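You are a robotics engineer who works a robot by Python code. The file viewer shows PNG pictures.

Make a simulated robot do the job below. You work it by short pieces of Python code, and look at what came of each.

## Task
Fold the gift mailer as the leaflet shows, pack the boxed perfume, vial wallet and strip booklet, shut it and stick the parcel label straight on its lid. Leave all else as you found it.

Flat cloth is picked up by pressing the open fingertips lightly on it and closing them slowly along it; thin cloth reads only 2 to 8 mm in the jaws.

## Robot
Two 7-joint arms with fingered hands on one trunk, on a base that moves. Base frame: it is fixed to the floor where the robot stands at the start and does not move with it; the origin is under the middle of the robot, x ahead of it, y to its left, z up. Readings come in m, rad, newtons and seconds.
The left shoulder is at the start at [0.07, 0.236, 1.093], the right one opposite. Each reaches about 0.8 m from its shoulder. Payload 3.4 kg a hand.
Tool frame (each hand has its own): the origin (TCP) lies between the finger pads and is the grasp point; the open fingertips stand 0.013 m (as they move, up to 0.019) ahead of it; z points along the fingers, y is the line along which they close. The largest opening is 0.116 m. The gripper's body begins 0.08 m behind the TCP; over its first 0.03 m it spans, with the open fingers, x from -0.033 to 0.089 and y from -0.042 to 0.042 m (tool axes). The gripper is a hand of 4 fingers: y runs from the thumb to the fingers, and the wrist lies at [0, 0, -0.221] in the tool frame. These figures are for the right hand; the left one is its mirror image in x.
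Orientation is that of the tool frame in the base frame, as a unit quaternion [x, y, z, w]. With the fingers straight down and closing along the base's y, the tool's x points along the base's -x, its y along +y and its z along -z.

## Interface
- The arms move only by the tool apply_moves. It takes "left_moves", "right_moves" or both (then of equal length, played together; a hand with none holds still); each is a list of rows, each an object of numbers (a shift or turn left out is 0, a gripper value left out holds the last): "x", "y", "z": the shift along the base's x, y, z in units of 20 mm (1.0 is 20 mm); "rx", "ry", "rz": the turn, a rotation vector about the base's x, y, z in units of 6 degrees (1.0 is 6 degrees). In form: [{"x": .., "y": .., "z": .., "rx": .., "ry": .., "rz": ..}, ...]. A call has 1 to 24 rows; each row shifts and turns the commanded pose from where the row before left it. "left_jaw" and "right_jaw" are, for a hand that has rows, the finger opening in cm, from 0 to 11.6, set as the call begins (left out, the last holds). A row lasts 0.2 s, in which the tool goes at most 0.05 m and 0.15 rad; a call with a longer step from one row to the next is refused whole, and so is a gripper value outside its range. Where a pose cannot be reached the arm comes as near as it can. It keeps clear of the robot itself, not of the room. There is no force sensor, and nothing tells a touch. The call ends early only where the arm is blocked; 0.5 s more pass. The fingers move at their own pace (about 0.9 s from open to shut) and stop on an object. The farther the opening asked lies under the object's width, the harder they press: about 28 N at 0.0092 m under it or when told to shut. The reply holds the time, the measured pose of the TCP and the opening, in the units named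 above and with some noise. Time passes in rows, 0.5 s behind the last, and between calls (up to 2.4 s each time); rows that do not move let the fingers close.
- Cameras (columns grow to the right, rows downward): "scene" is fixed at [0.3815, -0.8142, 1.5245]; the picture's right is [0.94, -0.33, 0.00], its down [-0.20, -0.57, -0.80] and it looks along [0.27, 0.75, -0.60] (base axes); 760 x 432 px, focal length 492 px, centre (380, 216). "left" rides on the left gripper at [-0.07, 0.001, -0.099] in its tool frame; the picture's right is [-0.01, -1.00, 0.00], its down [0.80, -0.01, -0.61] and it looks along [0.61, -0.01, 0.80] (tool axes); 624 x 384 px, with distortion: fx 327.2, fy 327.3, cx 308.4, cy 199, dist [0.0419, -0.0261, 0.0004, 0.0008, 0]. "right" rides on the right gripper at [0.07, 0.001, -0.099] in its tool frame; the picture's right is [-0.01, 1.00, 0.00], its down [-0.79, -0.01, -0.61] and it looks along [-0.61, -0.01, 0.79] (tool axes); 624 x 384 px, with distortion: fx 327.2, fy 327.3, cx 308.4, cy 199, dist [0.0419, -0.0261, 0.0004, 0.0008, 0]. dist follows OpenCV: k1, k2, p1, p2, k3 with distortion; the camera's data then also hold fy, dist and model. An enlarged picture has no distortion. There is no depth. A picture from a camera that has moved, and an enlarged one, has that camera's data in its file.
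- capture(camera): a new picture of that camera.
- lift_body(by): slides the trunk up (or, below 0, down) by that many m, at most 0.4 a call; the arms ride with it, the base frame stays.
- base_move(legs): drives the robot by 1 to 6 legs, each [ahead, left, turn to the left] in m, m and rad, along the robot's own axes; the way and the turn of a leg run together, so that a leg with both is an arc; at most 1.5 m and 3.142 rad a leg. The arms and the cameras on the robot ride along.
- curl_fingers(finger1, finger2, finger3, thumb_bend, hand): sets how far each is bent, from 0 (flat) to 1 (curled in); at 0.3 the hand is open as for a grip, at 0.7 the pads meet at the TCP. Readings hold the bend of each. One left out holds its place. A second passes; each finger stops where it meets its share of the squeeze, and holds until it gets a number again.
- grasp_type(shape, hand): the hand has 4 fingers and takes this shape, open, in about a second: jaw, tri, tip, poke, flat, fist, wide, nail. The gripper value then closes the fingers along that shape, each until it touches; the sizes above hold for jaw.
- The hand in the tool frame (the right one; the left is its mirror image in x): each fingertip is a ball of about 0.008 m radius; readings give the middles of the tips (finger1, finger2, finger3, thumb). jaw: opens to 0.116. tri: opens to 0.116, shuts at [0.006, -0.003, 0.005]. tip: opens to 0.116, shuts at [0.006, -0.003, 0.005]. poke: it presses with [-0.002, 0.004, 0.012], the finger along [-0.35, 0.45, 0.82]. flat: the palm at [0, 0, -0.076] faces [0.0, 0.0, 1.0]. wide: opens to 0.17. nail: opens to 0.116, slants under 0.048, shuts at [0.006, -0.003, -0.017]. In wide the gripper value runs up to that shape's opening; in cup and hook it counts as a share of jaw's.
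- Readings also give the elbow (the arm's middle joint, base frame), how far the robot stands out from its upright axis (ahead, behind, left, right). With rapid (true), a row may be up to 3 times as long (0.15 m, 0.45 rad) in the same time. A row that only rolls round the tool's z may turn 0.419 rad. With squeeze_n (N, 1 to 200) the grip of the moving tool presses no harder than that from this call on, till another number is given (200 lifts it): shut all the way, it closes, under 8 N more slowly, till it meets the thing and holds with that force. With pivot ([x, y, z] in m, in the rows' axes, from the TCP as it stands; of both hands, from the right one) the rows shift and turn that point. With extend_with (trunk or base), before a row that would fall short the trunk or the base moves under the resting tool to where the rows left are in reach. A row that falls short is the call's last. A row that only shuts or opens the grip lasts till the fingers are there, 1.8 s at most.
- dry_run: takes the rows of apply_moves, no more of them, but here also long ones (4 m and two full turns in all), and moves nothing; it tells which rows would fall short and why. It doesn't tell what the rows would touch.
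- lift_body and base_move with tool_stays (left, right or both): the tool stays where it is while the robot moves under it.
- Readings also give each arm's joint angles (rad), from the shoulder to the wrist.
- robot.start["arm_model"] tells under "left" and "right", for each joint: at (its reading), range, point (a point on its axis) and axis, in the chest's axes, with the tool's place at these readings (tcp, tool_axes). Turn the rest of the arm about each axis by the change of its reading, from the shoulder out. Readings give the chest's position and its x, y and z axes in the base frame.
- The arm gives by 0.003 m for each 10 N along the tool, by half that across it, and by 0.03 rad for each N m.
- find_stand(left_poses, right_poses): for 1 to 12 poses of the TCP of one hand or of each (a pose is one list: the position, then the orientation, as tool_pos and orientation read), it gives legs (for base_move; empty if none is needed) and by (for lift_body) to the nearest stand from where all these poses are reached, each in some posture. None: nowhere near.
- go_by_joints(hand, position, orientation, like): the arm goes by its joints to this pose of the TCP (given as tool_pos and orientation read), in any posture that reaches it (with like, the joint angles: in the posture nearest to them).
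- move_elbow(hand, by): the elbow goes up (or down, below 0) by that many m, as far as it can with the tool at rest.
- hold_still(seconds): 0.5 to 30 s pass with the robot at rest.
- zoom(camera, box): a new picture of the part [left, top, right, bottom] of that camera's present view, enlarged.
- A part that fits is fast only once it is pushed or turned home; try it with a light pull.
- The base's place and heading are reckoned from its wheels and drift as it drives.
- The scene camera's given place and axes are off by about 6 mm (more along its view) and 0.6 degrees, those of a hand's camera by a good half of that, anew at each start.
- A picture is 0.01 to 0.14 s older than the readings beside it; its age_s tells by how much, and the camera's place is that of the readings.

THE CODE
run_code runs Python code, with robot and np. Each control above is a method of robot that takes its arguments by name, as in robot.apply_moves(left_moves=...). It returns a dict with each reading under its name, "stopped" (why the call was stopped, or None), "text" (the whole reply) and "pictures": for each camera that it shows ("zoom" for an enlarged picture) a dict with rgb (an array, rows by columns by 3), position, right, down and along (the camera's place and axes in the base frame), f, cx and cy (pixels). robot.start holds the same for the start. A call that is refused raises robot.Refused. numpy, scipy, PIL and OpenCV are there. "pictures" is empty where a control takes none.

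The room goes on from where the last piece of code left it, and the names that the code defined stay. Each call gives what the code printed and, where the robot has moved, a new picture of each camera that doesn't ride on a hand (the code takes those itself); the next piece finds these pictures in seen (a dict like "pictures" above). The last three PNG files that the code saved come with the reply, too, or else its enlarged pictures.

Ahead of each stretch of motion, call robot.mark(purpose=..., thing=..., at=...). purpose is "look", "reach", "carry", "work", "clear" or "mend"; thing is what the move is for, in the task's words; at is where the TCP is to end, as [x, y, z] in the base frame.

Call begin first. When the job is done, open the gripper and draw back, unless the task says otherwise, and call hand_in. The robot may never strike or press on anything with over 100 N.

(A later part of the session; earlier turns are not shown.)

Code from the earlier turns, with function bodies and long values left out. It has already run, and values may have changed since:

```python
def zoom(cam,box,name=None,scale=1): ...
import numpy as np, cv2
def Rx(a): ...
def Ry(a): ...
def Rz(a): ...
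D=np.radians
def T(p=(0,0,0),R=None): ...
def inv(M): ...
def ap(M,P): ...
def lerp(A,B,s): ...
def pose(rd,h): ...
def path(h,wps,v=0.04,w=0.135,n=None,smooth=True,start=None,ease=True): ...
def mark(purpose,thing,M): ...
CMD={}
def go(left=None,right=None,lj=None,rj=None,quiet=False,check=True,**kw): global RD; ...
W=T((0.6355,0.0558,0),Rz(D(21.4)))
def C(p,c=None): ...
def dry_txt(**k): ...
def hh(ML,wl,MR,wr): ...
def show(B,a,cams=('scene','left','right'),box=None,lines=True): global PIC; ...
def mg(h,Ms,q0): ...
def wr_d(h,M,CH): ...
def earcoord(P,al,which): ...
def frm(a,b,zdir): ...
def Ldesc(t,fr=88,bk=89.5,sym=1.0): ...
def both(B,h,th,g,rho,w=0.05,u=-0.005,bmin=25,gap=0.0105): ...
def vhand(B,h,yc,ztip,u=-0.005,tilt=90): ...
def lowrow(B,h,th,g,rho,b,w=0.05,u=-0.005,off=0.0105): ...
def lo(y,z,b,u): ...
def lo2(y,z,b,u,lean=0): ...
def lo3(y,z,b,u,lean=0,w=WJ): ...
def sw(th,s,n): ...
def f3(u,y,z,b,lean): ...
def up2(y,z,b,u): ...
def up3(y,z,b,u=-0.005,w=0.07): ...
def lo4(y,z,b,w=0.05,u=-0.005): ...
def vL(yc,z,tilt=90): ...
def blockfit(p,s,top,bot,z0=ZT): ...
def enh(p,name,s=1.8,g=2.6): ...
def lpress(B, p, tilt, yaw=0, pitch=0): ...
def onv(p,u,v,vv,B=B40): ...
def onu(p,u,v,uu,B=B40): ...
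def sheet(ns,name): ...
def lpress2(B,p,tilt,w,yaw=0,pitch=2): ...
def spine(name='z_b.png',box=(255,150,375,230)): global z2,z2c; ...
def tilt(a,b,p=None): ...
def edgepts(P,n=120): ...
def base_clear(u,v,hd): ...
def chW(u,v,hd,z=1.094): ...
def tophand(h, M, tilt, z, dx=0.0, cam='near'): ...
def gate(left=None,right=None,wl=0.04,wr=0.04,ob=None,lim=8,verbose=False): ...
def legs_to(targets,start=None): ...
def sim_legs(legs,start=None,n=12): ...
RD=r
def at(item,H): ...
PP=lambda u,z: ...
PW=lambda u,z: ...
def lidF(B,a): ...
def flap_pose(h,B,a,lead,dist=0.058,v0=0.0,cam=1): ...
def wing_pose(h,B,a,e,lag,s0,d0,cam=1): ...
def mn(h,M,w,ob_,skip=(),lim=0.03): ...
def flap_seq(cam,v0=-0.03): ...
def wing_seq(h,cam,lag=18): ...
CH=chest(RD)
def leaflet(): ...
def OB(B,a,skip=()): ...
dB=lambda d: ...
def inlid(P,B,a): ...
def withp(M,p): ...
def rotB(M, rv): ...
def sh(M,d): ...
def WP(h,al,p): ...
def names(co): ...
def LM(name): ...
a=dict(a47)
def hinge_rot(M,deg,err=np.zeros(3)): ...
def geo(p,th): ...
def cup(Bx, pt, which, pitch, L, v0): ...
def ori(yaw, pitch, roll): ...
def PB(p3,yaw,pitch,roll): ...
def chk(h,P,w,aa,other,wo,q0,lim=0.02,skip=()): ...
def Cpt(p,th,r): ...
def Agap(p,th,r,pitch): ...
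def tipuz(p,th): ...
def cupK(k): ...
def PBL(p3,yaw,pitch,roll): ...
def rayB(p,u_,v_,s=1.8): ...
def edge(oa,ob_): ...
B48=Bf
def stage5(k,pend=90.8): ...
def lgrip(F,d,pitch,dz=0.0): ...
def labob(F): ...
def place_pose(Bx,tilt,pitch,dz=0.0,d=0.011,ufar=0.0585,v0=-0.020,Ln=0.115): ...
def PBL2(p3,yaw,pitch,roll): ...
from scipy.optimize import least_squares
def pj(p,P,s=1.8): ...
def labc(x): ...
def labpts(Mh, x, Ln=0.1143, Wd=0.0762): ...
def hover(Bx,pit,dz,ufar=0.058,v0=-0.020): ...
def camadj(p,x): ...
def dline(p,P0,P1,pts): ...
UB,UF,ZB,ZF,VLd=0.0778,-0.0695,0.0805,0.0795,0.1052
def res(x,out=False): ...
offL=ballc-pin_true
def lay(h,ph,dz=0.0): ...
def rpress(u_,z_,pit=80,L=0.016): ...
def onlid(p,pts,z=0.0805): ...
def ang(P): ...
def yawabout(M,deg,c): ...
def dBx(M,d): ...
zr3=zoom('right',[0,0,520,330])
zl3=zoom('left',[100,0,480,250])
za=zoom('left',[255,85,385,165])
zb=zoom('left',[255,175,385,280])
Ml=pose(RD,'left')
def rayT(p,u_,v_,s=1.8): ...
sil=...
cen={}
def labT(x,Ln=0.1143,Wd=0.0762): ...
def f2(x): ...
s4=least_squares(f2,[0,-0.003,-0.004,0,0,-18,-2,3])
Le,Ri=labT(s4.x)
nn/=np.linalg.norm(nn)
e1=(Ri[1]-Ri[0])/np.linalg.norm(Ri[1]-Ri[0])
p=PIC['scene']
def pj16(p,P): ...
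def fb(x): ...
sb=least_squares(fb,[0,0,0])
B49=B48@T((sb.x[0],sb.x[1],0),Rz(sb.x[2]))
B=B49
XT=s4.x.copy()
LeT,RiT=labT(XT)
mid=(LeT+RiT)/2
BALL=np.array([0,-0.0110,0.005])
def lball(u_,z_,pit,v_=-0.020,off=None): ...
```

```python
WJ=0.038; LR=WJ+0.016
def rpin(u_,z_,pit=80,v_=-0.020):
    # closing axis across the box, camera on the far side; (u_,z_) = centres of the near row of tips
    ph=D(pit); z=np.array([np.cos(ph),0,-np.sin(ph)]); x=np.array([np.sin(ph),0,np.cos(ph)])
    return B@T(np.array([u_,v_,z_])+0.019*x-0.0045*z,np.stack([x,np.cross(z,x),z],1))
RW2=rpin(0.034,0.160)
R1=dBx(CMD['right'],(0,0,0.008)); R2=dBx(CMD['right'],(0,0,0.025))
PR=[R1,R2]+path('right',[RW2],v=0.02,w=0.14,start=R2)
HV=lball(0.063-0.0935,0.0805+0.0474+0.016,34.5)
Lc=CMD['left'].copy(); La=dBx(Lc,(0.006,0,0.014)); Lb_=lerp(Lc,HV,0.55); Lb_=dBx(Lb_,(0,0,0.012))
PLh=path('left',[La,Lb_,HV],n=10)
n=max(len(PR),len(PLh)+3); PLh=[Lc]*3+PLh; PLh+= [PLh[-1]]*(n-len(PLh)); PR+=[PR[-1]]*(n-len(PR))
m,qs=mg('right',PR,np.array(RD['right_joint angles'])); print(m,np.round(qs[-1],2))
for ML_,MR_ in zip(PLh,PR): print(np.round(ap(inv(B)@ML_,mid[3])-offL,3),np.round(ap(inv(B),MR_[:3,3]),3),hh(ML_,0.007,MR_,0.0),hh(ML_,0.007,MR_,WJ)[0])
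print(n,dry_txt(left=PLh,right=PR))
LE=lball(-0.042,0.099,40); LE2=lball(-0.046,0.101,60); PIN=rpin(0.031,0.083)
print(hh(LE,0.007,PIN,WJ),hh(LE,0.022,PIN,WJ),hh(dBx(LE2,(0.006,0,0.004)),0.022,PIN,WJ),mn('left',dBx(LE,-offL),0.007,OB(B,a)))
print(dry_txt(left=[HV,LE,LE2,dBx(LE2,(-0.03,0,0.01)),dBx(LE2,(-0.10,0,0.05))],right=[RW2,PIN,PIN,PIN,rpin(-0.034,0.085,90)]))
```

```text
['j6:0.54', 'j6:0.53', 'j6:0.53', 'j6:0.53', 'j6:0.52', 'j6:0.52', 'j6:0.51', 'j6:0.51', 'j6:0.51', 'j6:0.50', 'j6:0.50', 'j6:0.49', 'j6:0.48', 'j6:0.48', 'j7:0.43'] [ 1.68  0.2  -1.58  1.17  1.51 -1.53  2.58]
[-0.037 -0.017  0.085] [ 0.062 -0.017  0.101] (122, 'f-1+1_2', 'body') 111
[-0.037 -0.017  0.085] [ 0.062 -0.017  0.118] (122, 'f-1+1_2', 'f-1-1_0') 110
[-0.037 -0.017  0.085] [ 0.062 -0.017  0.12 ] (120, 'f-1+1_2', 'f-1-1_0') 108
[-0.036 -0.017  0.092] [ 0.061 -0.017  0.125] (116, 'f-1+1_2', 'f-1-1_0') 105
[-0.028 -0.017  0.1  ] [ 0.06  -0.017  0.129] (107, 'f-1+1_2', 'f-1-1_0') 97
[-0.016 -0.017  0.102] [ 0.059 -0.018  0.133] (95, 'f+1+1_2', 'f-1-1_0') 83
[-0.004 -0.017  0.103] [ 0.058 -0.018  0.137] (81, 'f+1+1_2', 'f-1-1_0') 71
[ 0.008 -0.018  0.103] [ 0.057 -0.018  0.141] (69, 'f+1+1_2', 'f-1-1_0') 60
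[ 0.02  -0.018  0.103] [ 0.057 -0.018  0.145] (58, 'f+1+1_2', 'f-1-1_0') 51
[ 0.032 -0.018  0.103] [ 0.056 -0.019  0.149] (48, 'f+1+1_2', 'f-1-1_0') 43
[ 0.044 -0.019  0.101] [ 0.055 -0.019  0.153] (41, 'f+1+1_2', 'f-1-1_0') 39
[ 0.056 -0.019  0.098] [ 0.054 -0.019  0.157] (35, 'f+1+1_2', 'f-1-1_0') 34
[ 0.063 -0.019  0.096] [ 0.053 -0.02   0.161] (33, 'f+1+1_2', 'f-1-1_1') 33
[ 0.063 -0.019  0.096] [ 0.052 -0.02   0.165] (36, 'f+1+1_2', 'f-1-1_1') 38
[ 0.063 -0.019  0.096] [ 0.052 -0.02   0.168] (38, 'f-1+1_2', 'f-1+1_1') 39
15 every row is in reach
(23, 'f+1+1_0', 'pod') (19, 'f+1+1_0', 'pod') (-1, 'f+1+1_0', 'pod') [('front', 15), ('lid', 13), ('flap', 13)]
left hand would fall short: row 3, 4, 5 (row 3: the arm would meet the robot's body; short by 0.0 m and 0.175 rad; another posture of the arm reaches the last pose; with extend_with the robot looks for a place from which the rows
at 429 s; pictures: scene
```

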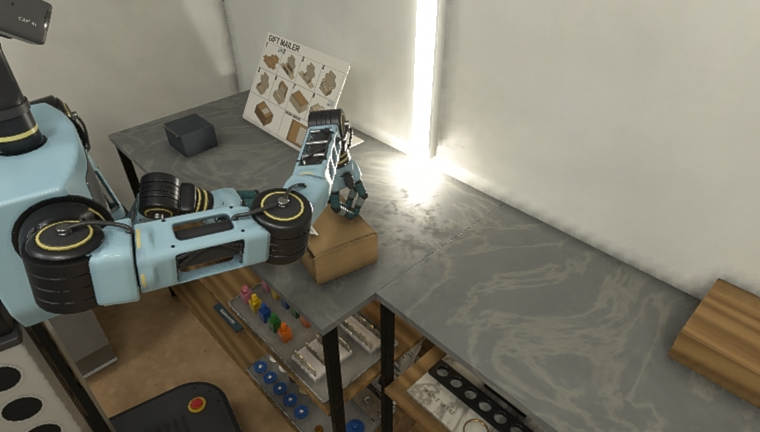

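```python
PIN=rpin(0.031,0.083,85); RW2=rpin(0.036,0.160,85)
print(wr_d('right',PIN,CH),wr_d('right',RW2,CH))
for pit in (40,45,50,54):
    LE2=lball(-0.046,0.099,pit); M=sh(LE2,0.0075*LE2[:3,1])
    print(pit,hh(M,0.022,PIN,WJ),dry_txt(left=[HV,LE,M,dBx(M,(-0.03,0,0.01)),dBx(M,(-0.10,0,0.05))],right=[RW2,PIN,PIN,PIN,rpin(-0.034,0.085,90)])[:110])
PR=[R1,R2]+path('right',[RW2],v=0.02,w=0.14,start=R2)
PLh=[Lc]*3+path('left',[La,Lb_,HV],n=10)
n=max(len(PR),len(PLh)); PLh+= [PLh[-1]]*(n-len(PLh)); PR+=[PR[-1]]*(n-len(PR))
print(n,dry_txt(left=PLh,right=PR),[hh(x,0.007,y,0)[0] for x,y in zip(PLh,PR)])
```

```text
0.5260543741735741 0.5319991480343615
40 (26, 'f+1+1_0', 'pod') left hand would fall short: row 5 (row 5: the arm would meet the robot's body; short by 0.005 m and 0.0 rad; a
45 (20, 'f+1+1_0', 'pod') left hand would fall short: row 5 (row 5: the arm would meet the robot's body; short by 0.03 m and 0.0 rad; an
50 (15, 'f+1+1_0', 'pod') left hand would fall short: row 5 (row 5: the arm would meet the robot's body; short by 0.051 m and 0.0 rad; a
54 (12, 'f+1+1_0', 'pod') left hand would fall short: row 3, 4, 5 (row 3: the arm would meet the robot's body; short by 0.002 m and 0.10
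15 every row is in reach [122, 122, 120, 117, 108, 96, 83, 72, 61, 52, 45, 40, 37, 39, 41]
at 429 s; pictures: scene
```

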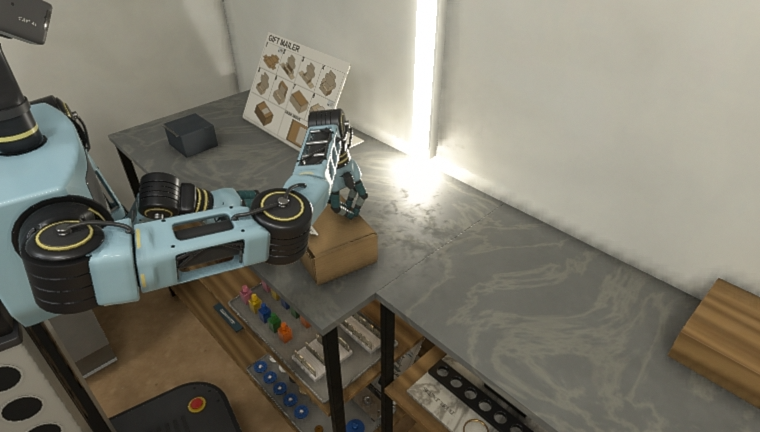

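```python
if gate(left=PLh,right=PR,wl=0.007,wr=0):
    mark('mend','parcel label',HV)
    r=go(left=PLh,right=PR)
    print(RD['left_fingertips'])
    zr3=zoom('right',[110,0,510,330]); enh(zr3,'zr3.png')
    zl3=zoom('left',[150,0,560,330]); enh(zl3,'zl3.png')
    zs3=zoom('scene',[280,180,400,290]); enh(zs3,'zs3.png')
```

```text
left pos [0.5273 0.035  0.915 ] err mm [ 0.7 -0.9 -0.7] deg [-0.1 -0.2  0.2] w 0.0065 q [ 0.39 -0.11 -0.89  2.02  2.66  1.67 -2.44]
right pos [0.6089 0.055  0.9253] err mm [-2.2 -0.2 -1.3] deg [-0.   0.2 -0.1] w 0.0 q [ 1.46  0.11 -1.17  1.04  1.2  -1.79  2.46]
t 432.9 stopped None chest z 1.0938
[[-0.0196, 0.0097, 0.0044], [0.0187, 0.0096, 0.0053], [0.0185, -0.0089, 0.0039], [-0.0185, -0.0098, 0.0027]]
at 433 s; pictures: scene, zr3.png, zl3.png, zs3.png
```

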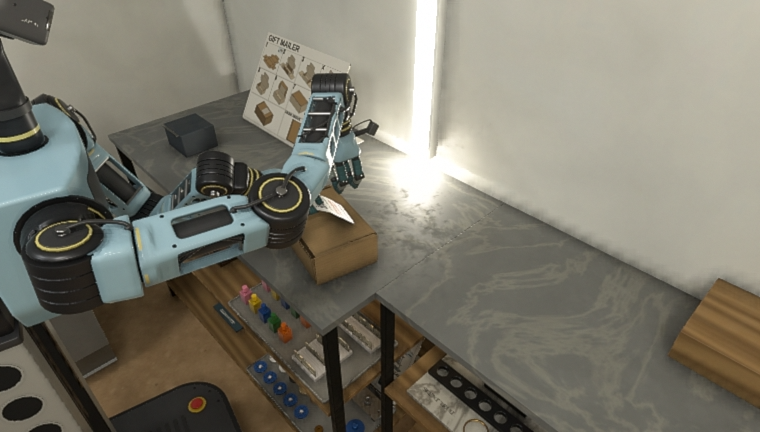

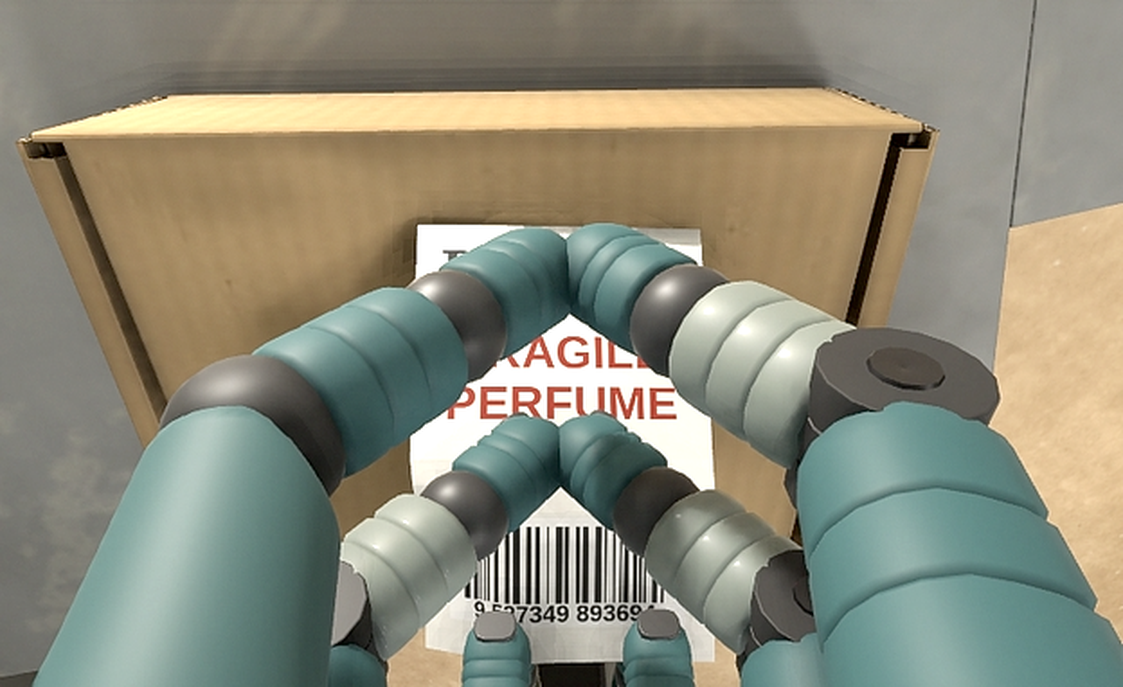

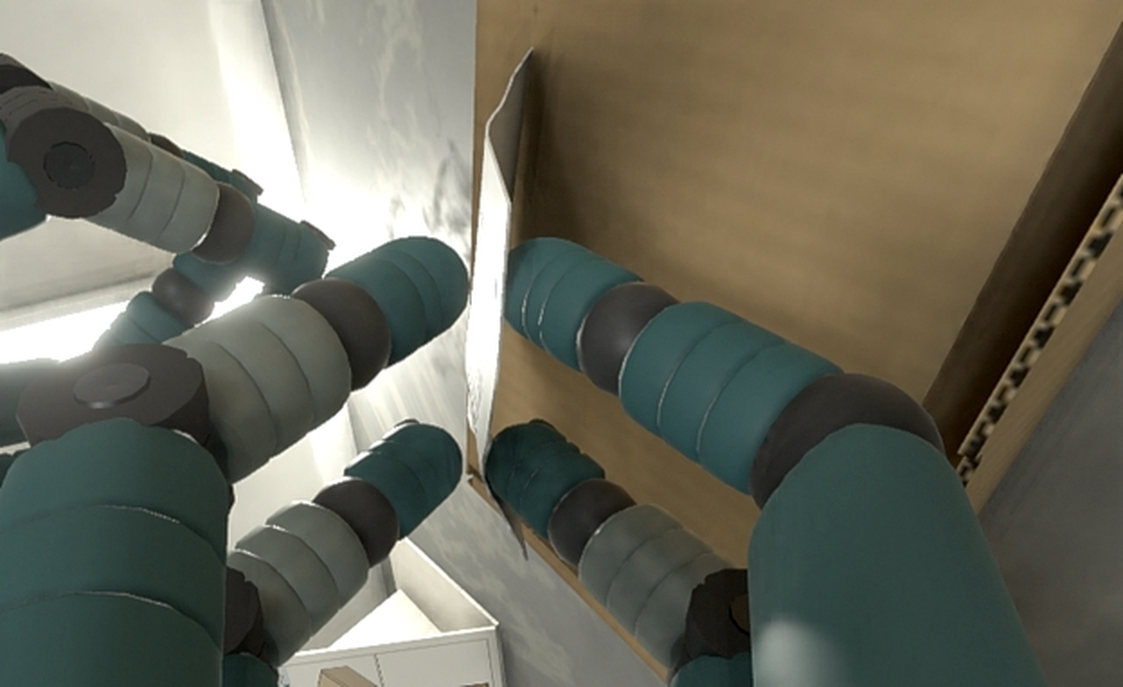

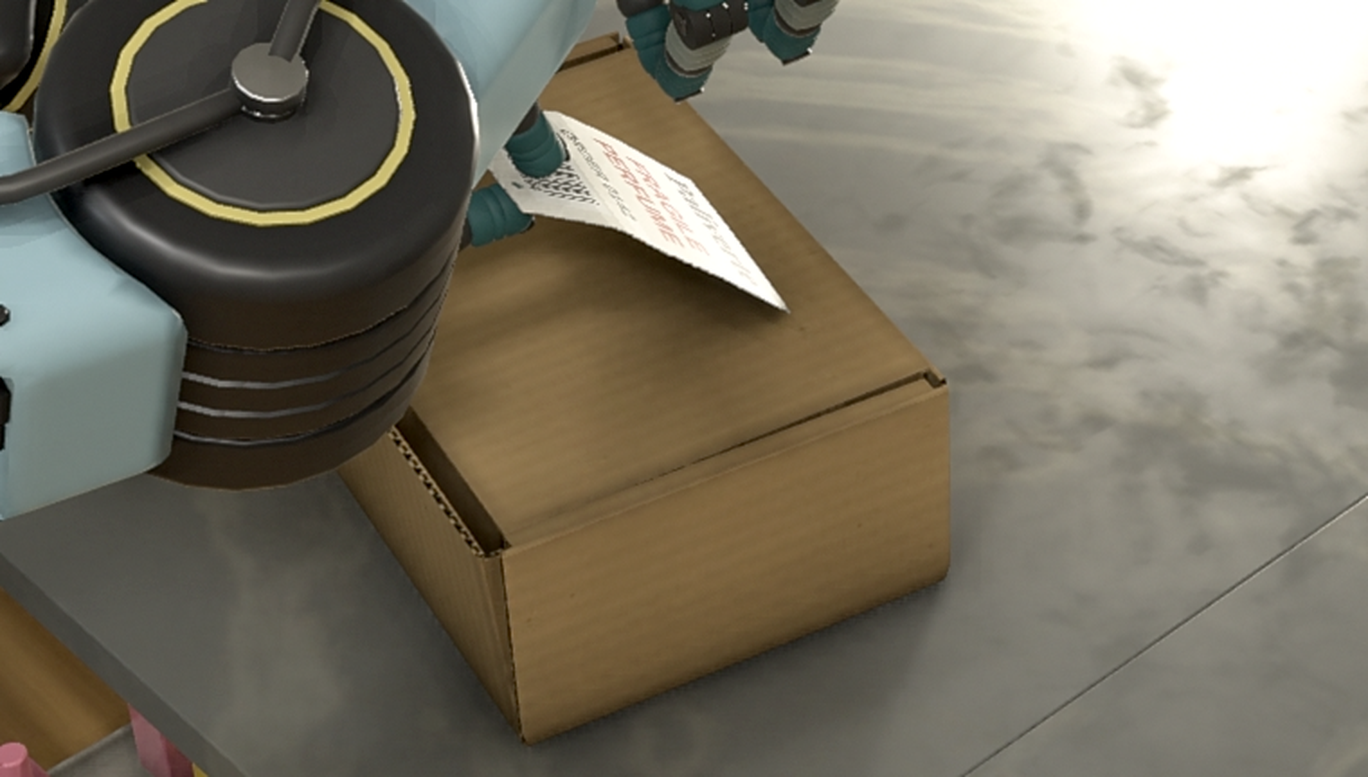

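```python
Ml=pose(RD,'left'); zs3c=C(zs3,'scene')
bk=ap(B,np.array([[UB,0.05,ZB],[UB,-0.1,ZB]])); fr=ap(B,np.array([[UF,0.03,ZF],[UF,-0.06,ZF]]))
def labB(x,Ln=0.1143,Wd=0.0762):
    # far edge centre (u,v,z), yaw, roll, slopes of strips 1..3 in the box frame
    F=B@T(x[:3],Rz(x[3])@Rx(x[4])); P_=[np.zeros(3)]
    for an in (x[7],x[6],x[5]): P_.append(P_[-1]+Ln/3*np.array([-np.cos(D(an)),0,np.sin(D(an))]))
    P_=np.array(P_[::-1]); return ap(F,P_+[0,Wd/2,0]),ap(F,P_-[0,Wd/2,0])
def res(x,out=False):
    cs,cr,cl_=camadj(zs3c,x[0:6]),camadj(zr3,x[6:12]),camadj(zl3,x[12:18])
    Le,Ri=labB(x[18:])
    r_=[(pj(cs,Ri[[3,1]])-[(789,312),(617,229)]).ravel()/np.array([2,2,6,3]),
        (pj(cs,ap(B,np.array([[0.077,-VLd,ZB],[0.077,VLd,ZB],[UF,-VLd,ZF],[-0.0757,-0.1155,0.001],[0.0757,-0.1155,0.001]])))-[(925,372),(628,50),(508,548),(527,742),(948,574)]).ravel()/4,
        (pj(cr,np.array([Le[3],Ri[3],Le[0],Ri[0]]))-[(416,225),(701,229),(427,665),(715,662)]).ravel()/1.5,
        (pj(cr,ap(B,np.array([[0.0765,VLd,ZB],[0.0765,-VLd,ZB]])))-[(65,141),(893,133)]).ravel()/1.5,
        dline(cr,*ap(B,np.array([[0.07,VLd,ZB],[0,VLd,ZB]])),[(160,405)])/3,dline(cr,*ap(B,np.array([[0.07,-VLd,ZB],[0,-VLd,ZB]])),[(848,320)])/3,
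        (pj(cl_,np.array([Ri[3],Ri[0],Le[0],Ri[1]]))-[(532,48),(511,201),(525,557),(487,125)]).ravel()/np.array([3,3,3,6,3,4,3,8]),dline(cl_,*bk,[(477,0),(471,230)])/2,dline(cl_,*fr,[(1123,20),(925,398)])/4,
        x[0:3]/0.003,x[3:6]/0.003,x[6:9]/0.01,x[9:12]/0.004,x[12:15]/0.015,x[15:18]/0.005,[(x[25]-x[24]-4)/2]]
    if out: return Le,Ri,r_
    return np.concatenate(r_)
so5=least_squares(res,np.r_[np.zeros(18),0.058,-0.02,0.088,0,0,25,40,45]); Le,Ri,r_=res(so5.x,True)
print([np.round(x,1).tolist() for x in r_]); print(np.round(so5.x[18:21],4),np.round(np.degrees(so5.x[21:23]),2),np.round(so5.x[23:],1))
print(np.round(ap(inv(B),Le),4)); print(np.round(ap(inv(B),Ri),4))
print('left cam shift',np.round(B[:3,:3].T@so5.x[15:18],4),'right',np.round(B[:3,:3].T@so5.x[9:12],4),'ball',np.round(ap(inv(B)@Ml,BALL),4),np.round(ap(inv(B)@CMD['left'],BALL)-offL,4))
```

```text
[[1.0, -1.2, 1.2, 1.4], [1.2, -0.5, 0.1, -0.0, -1.5, -3.1, -1.7, 2.9, -0.6, 1.3], [2.9, 5.9, -0.2, -2.1, -4.9, -1.6, 2.0, -1.9], [-1.2, 0.0, 1.1, 0.1], [1.0], [0.2], [-2.6, -1.1, 2.2, -0.3, -3.0, 2.4, 0.4, -0.2], [-0.1, -2.7], [1.5, -0.3], [-0.0, 0.6, -0.8], [-0.1, -0.7, 0.8], [-1.8, 0.4, 0.3], [-0.6, 0.7, -1.0], [1.1, 0.6, -0.2], [1.0, -0.1, 0.4], [-0.3]]
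[ 0.0526 -0.0197  0.0813] [ 1.49 -1.48] [30.  41.6 44.9]
[[-0.0368  0.0179  0.1515]
 [-0.0038  0.0182  0.1325]
 [ 0.0247  0.0183  0.1072]
 [ 0.0516  0.0183  0.0803]]
[[-0.0349 -0.0583  0.1535]
 [-0.0019 -0.0579  0.1344]
 [ 0.0266 -0.0578  0.1092]
 [ 0.0536 -0.0578  0.0823]]
left cam shift [ 0.0046 -0.0013  0.002 ] right [-0.0018  0.0031 -0.004 ] ball [-0.0337 -0.0233  0.1426] [-0.0305 -0.02    0.1439]
at 433 s; pictures: none, as the robot has not moved
```

```python
za=zoom('left',[250,10,400,170]); enh(za,'za.png')
zb=zoom('left',[250,170,400,300]); enh(zb,'zb.png')
zc=zoom('scene',[305,190,365,230]); enh(zc,'zc.png')
```

```text
at 433 s; pictures: za.png, zb.png, zc.png
```

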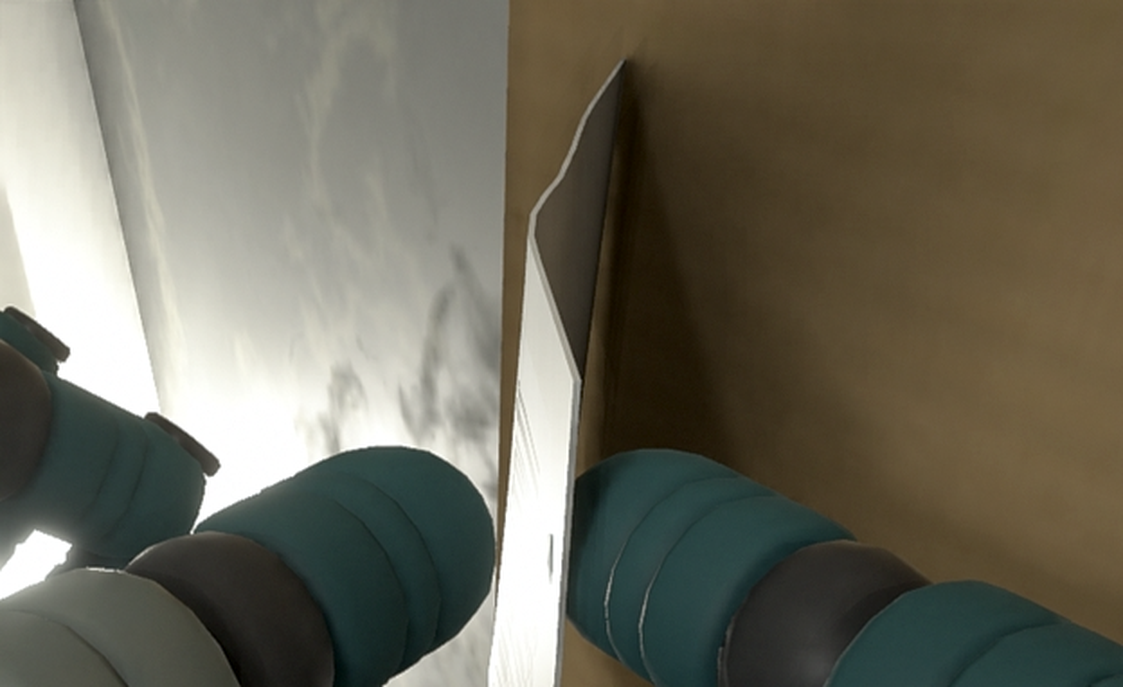

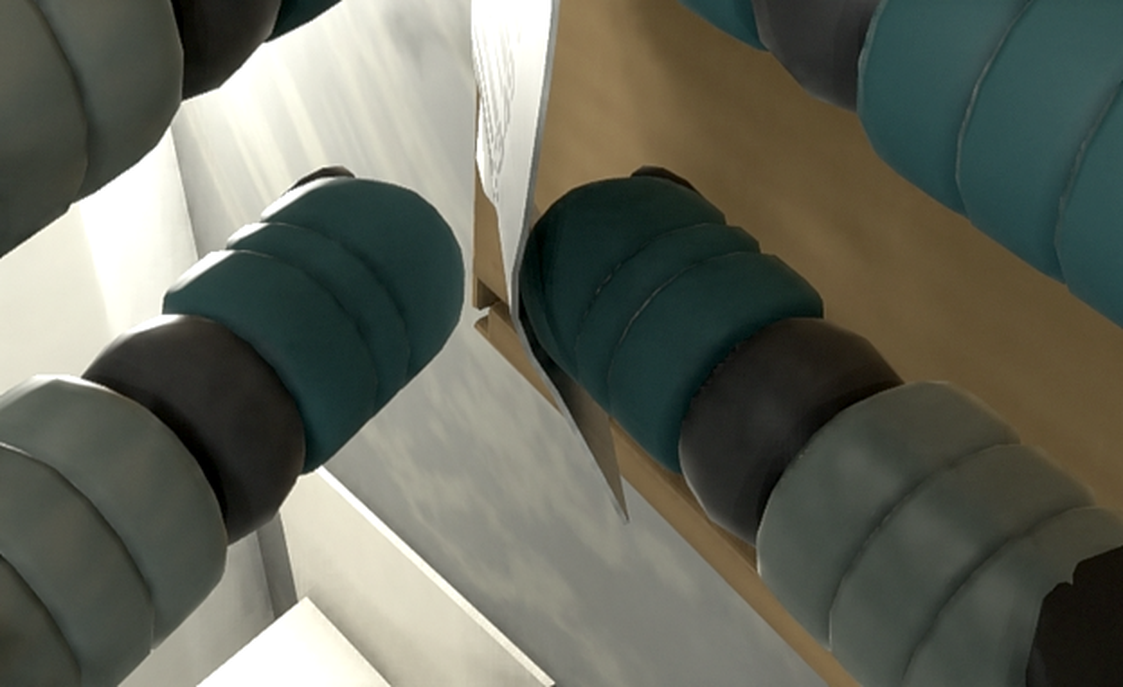

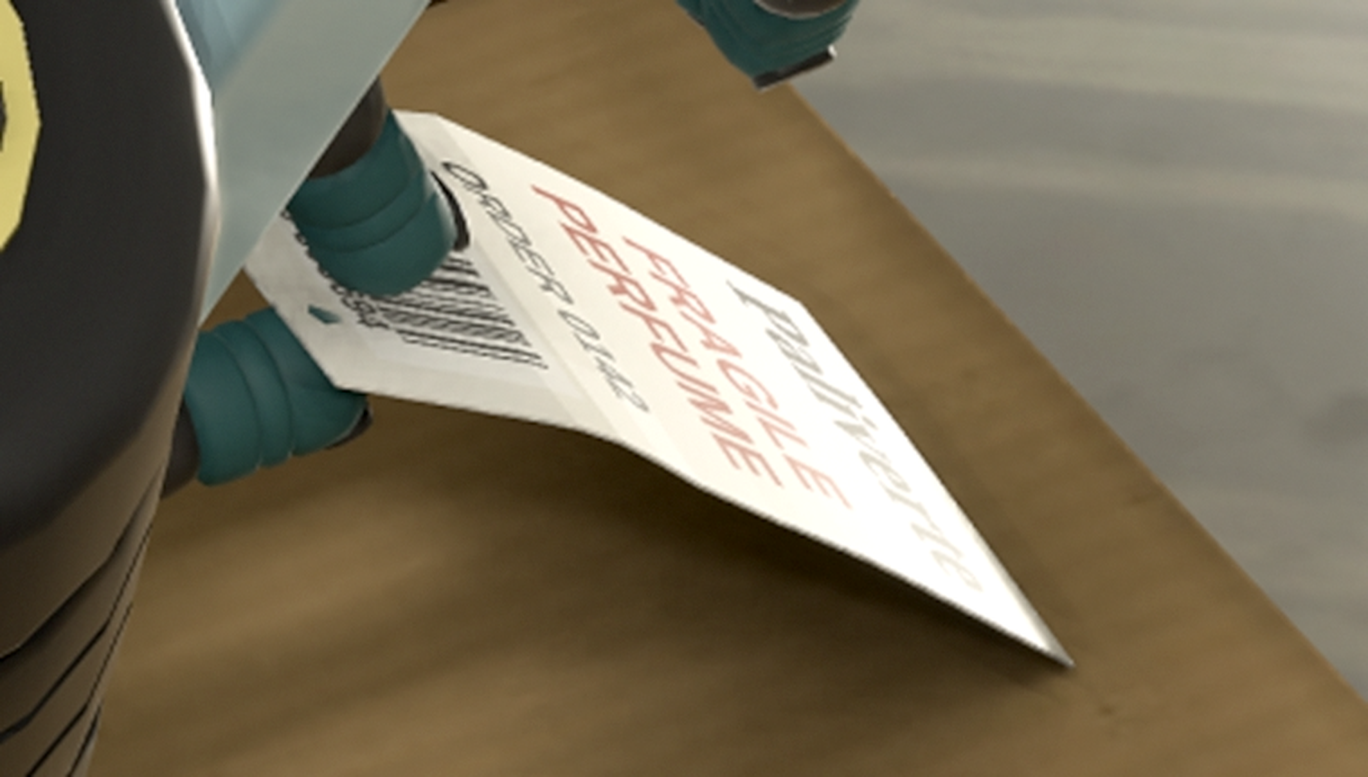

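```python
cr_=camadj(zr3,so5.x[6:12])
for z_ in (0.0808,0.084):
    print(z_,'right cam: lid corners',np.round(onlid(cr_,[(65,141),(893,133)]),4).tolist(),'far edge',np.round(onlid(cr_,[(416,225),(701,229)],z_),4).tolist())
    cs_=camadj(C(zc,'scene'),so5.x[0:6])
    print('   scene far edge',np.round(onlid(cs_,[(801,302),(1074,664)],z_),4).tolist(),'back edge',np.round(onlid(cs_,[(790,85),(1368,706)]),4).tolist())
    cl_=camadj(za,so5.x[12:18]); print('   left cam',np.round(onlid(cl_,[(585,370),(627,60)],z_),4).tolist(),'back edge',np.round(onlid(cl_,[(500,440),(510,0)]),4).tolist())
```

```text
0.0808 right cam: lid corners [[0.0765, 0.1047], [0.0766, -0.1048]] far edge [[0.0543, 0.0191], [0.0523, -0.0583]]
   scene far edge [[0.0596, 0.0231], [0.0537, -0.0572]] back edge [[0.08, 0.0657], [0.0791, -0.0814]]
   left cam [[0.0579, -0.0142], [0.0515, -0.0569]] back edge [[0.0806, 0.0049], [0.0781, -0.0606]]
0.084 right cam: lid corners [[0.0765, 0.1047], [0.0766, -0.1048]] far edge [[0.0553, 0.0185], [0.0534, -0.0576]]
   scene far edge [[0.0577, 0.0191], [0.0519, -0.0608]] back edge [[0.08, 0.0657], [0.0791, -0.0814]]
   left cam [[0.0538, -0.0161], [0.0476, -0.0578]] back edge [[0.0806, 0.0049], [0.0781, -0.0606]]
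at 433 s; pictures: none, as the robot has not moved
```

```python
FE=np.array([0.0535,0.081]); Rch=0.1055
b0=ap(inv(B)@CMD['left'],BALL)-offL
def ballon(phi,beta):
    c=FE+Rch*np.array([-np.cos(D(phi)),np.sin(D(phi))]); return c-0.0078*np.array([np.sin(D(beta)),np.cos(D(beta))])
print(b0,ballon(40.5,30),ballon(13.3,23))
ks=np.array([0.06,0.18,0.33,0.49,0.64,0.78,0.9,0.97,1.0]); d0=b0[[0,2]]-ballon(40.5,30)
Ls=[lball(*(ballon(40.5-27*k,30-7*k)+d0*(1-k)+np.array([0.001,0])*k),34.5+5.5*k) for k in ks]
zs_=[0.160,0.159,0.156,0.150,0.141,0.131,0.121,0.113,0.109]
Rs=[rpin(np.interp(i,[0,2,8],[0.036,0.034,0.008]),z_,np.interp(i,[0,8],[85.5,90])) for i,z_ in enumerate(zs_)]
for ML_,MR_ in zip(Ls,Rs): print(np.round(ap(inv(B)@ML_,BALL)-offL,4),mn('left',dBx(ML_,-offL),0.007,OB(B,a),lim=0.02)[:2],hh(ML_,0.007,MR_,WJ))
PIN=rpin(0.008,0.0845,90); print(hh(Ls[-1],0.007,PIN,WJ),hh(sh(Ls[-1],0.0075*Ls[-1][:3,1]),0.022,PIN,WJ))
print(dry_txt(left=Ls+[Ls[-1]],right=Rs+[PIN]))
```

```text
[-0.0305 -0.02    0.1439] [-0.03062283  0.14276177] [-0.05221807  0.09809031]
[-0.0323 -0.02    0.1415] [] (44, 'f-1+1_2', 'f-1+1_2')
[-0.0357 -0.02    0.1366] [] (46, 'f-1+1_2', 'f-1+1_2')
[-0.0396 -0.02    0.1301] [] (49, 'f-1+1_2', 'f-1+1_2')
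[-0.0432 -0.02    0.1229] [] (48, 'f-1+1_2', 'f-1+1_2')
[-0.0461 -0.02    0.116 ] [] (46, 'f-1+1_2', 'f-1+1_2')
[-0.0484 -0.02    0.1093] [] (44, 'f-1+1_2', 'f-1+1_2')
[-0.05   -0.02    0.1034] [('front', 19), ('lid', 17)] (40, 'f-1+1_2', 'f-1+1_2')
[-0.0508 -0.02    0.0999] [('front', 16), ('lid', 14)] (37, 'f-1+1_2', 'f-1+1_2')
[-0.0511 -0.02    0.0984] [('front', 14), ('lid', 12)] (33, 'f-1+1_2', 'f-1+1_2')
(31, 'f+1+1_0', 'pod') (20, 'f+1+1_0', 'pod')
every row is in reach
at 433 s; pictures: scene
```

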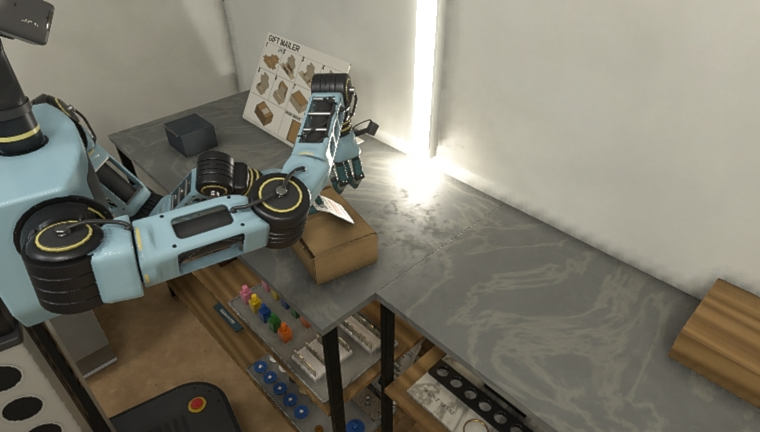

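```python
if gate(left=Ls,right=Rs,wl=0.007,wr=WJ):
    mark('carry','parcel label',Ls[-1])
    r=go(left=Ls,right=Rs,rj=WJ)
    print(RD['left_fingertips'],RD['right_fingertips'])
    zr3=zoom('right',[90,0,530,384]); enh(zr3,'zr3.png')
    zl3=zoom('left',[150,0,500,300]); enh(zl3,'zl3.png')
    zs3=zoom('scene',[290,185,390,265]); enh(zs3,'zs3.png')
```

```text
left pos [0.5081 0.0316 0.8683] err mm [ 0.6 -0.5 -1.7] deg [ 0.3 -0.3  0.3] w 0.0061 q [ 0.28 -0.1  -0.89  2.01  2.64  1.64 -2.44]
right pos [0.5818 0.0503 0.8735] err mm [-2.4  0.5 -0.5] deg [-0.   0.5 -0.1] w 0.0377 q [ 1.36  0.14 -1.22  1.12  1.24 -1.77  2.51]
t 435.7 stopped None chest z 1.0941
[[-0.0196, 0.0097, 0.0044], [0.0187, 0.0096, 0.0053], [0.0191, -0.0097, 0.0054], [-0.0185, -0.0098, 0.0027]] [[0.0191, 0.0271, 0.0051], [-0.0192, 0.0273, 0.0051], [-0.0191, -0.0266, 0.004], [0.0181, -0.0264, 0.0058]]
at 436 s; pictures: scene, zr3.png, zl3.png, zs3.png
```

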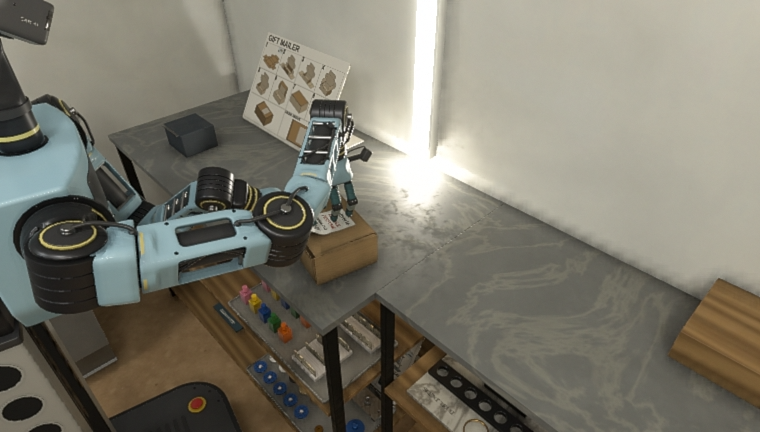

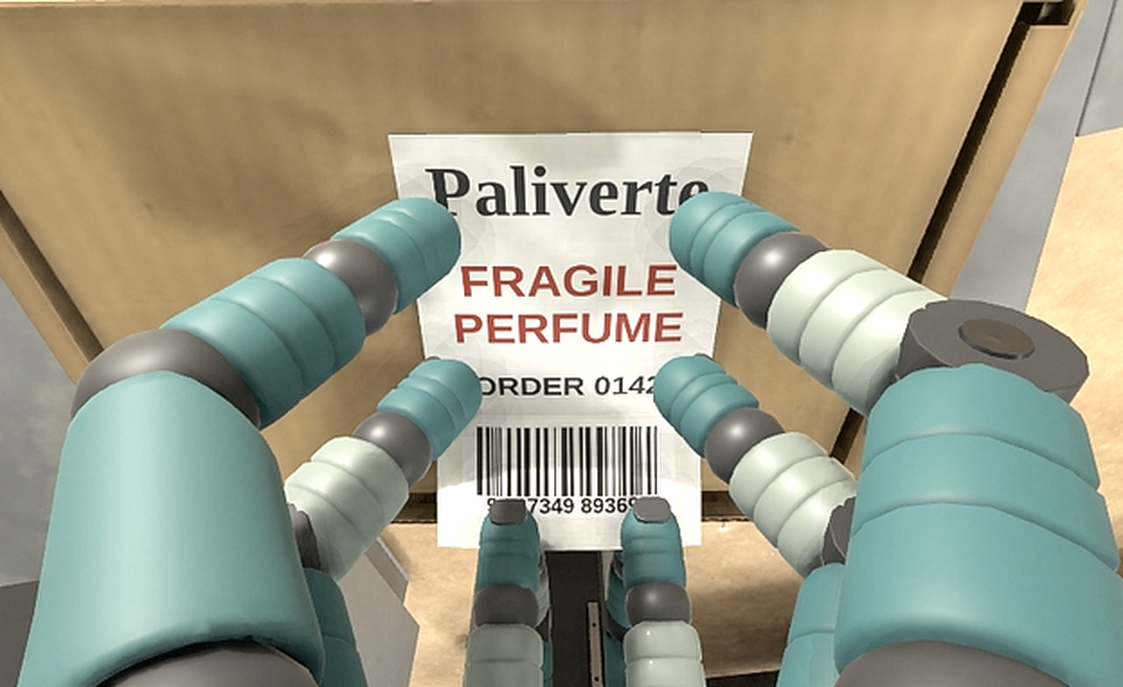

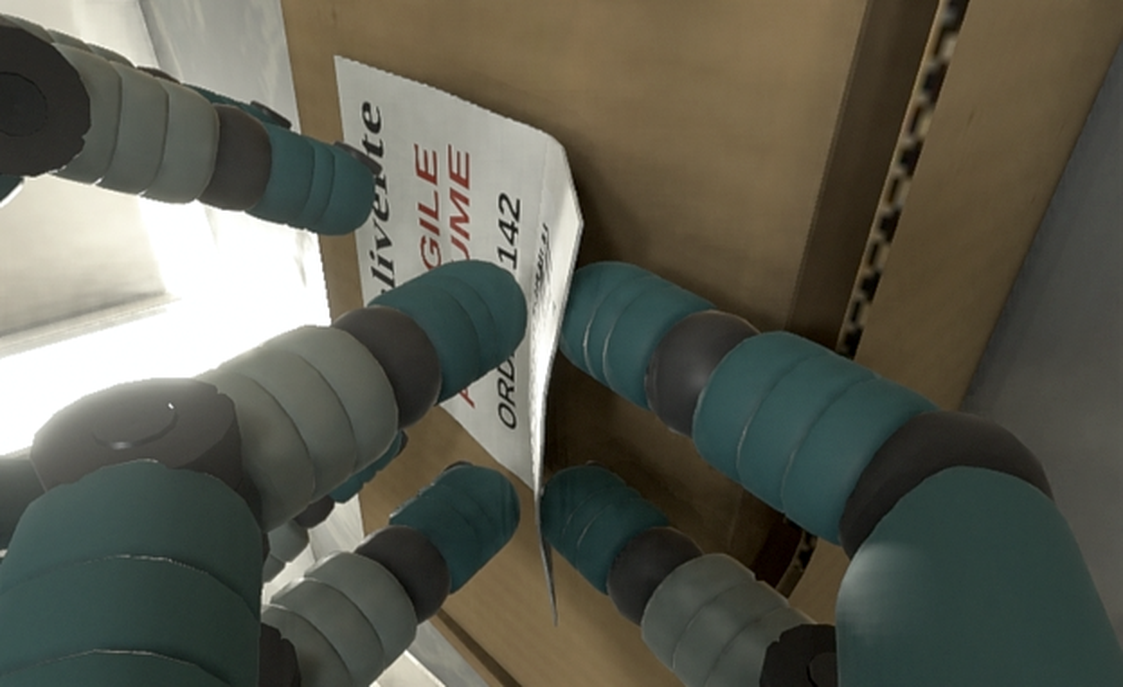

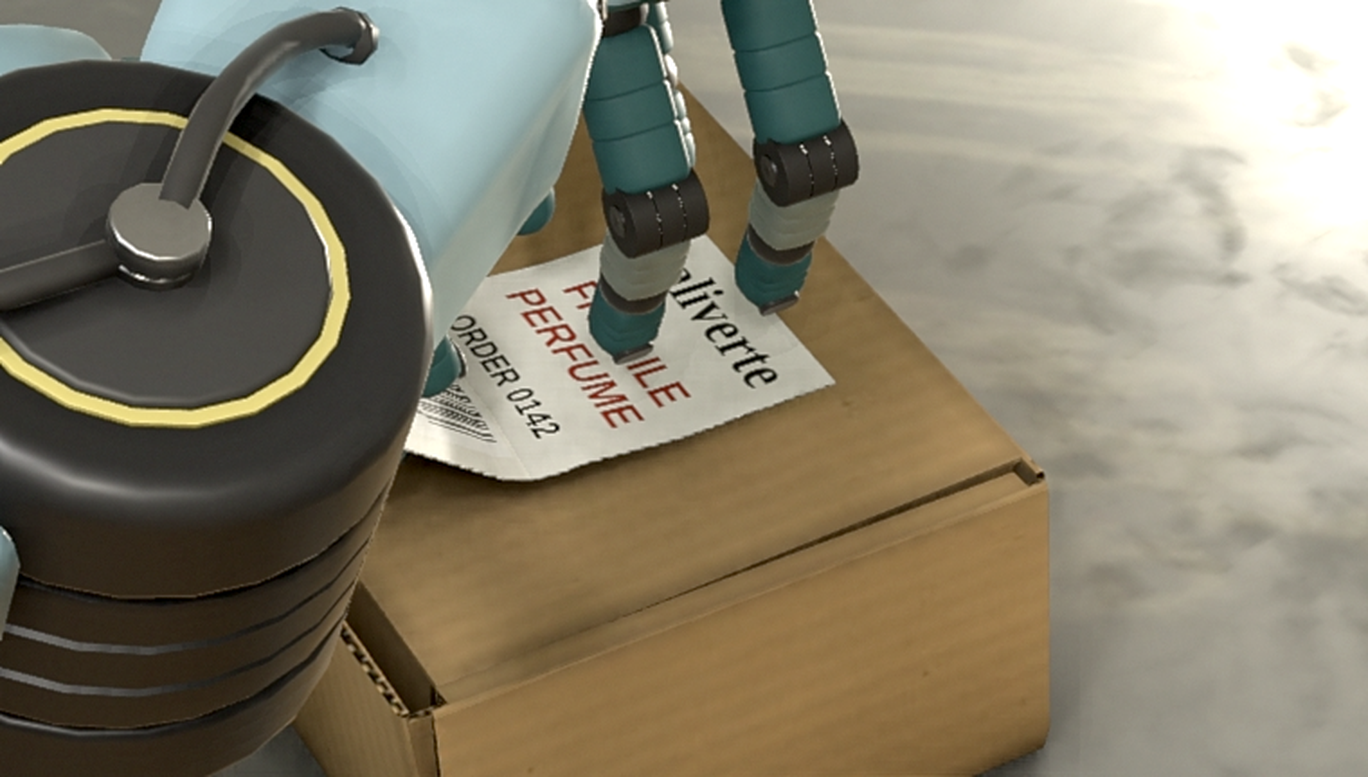

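```python
cr_=camadj(zr3,so5.x[6:12]); print(np.round(onlid(cr_,[(388,133),(753,132)]),4).tolist(),np.round(onlid(cr_,[(0,2),(1022,3)]),4).tolist())
Rs=[rpin(0.008,z_,90) for z_ in (0.104,0.097,0.091,0.087,0.085,0.085)]
mark('work','parcel label',Rs[-1])
r=go(right=Rs)
print(RD['right_fingertips'])
zr4=zoom('right',[90,0,530,384]); enh(zr4,'zr3.png')
zl4=zoom('left',[150,0,500,300]); enh(zl4,'zl3.png')
zs4=zoom('scene',[290,185,390,265]); enh(zs4,'zs3.png')
```

```text
[[0.0548, 0.0161], [0.0541, -0.0599]] [[0.079, 0.0818], [0.077, -0.1055]]
right pos [0.582  0.0509 0.8544] err mm [-2.2  1.1  4.4] deg [-0.   0.3 -0.1] w 0.0384 q [ 1.33  0.14 -1.23  1.11  1.22 -1.73  2.5 ]
t 437.1 stopped None chest z 1.0955
[[0.0191, 0.0271, 0.0051], [-0.0191, 0.0272, 0.0041], [-0.0191, -0.0266, 0.004], [0.0181, -0.0264, 0.0058]]
at 437 s; pictures: scene, zr3.png, zl3.png, zs3.png
```

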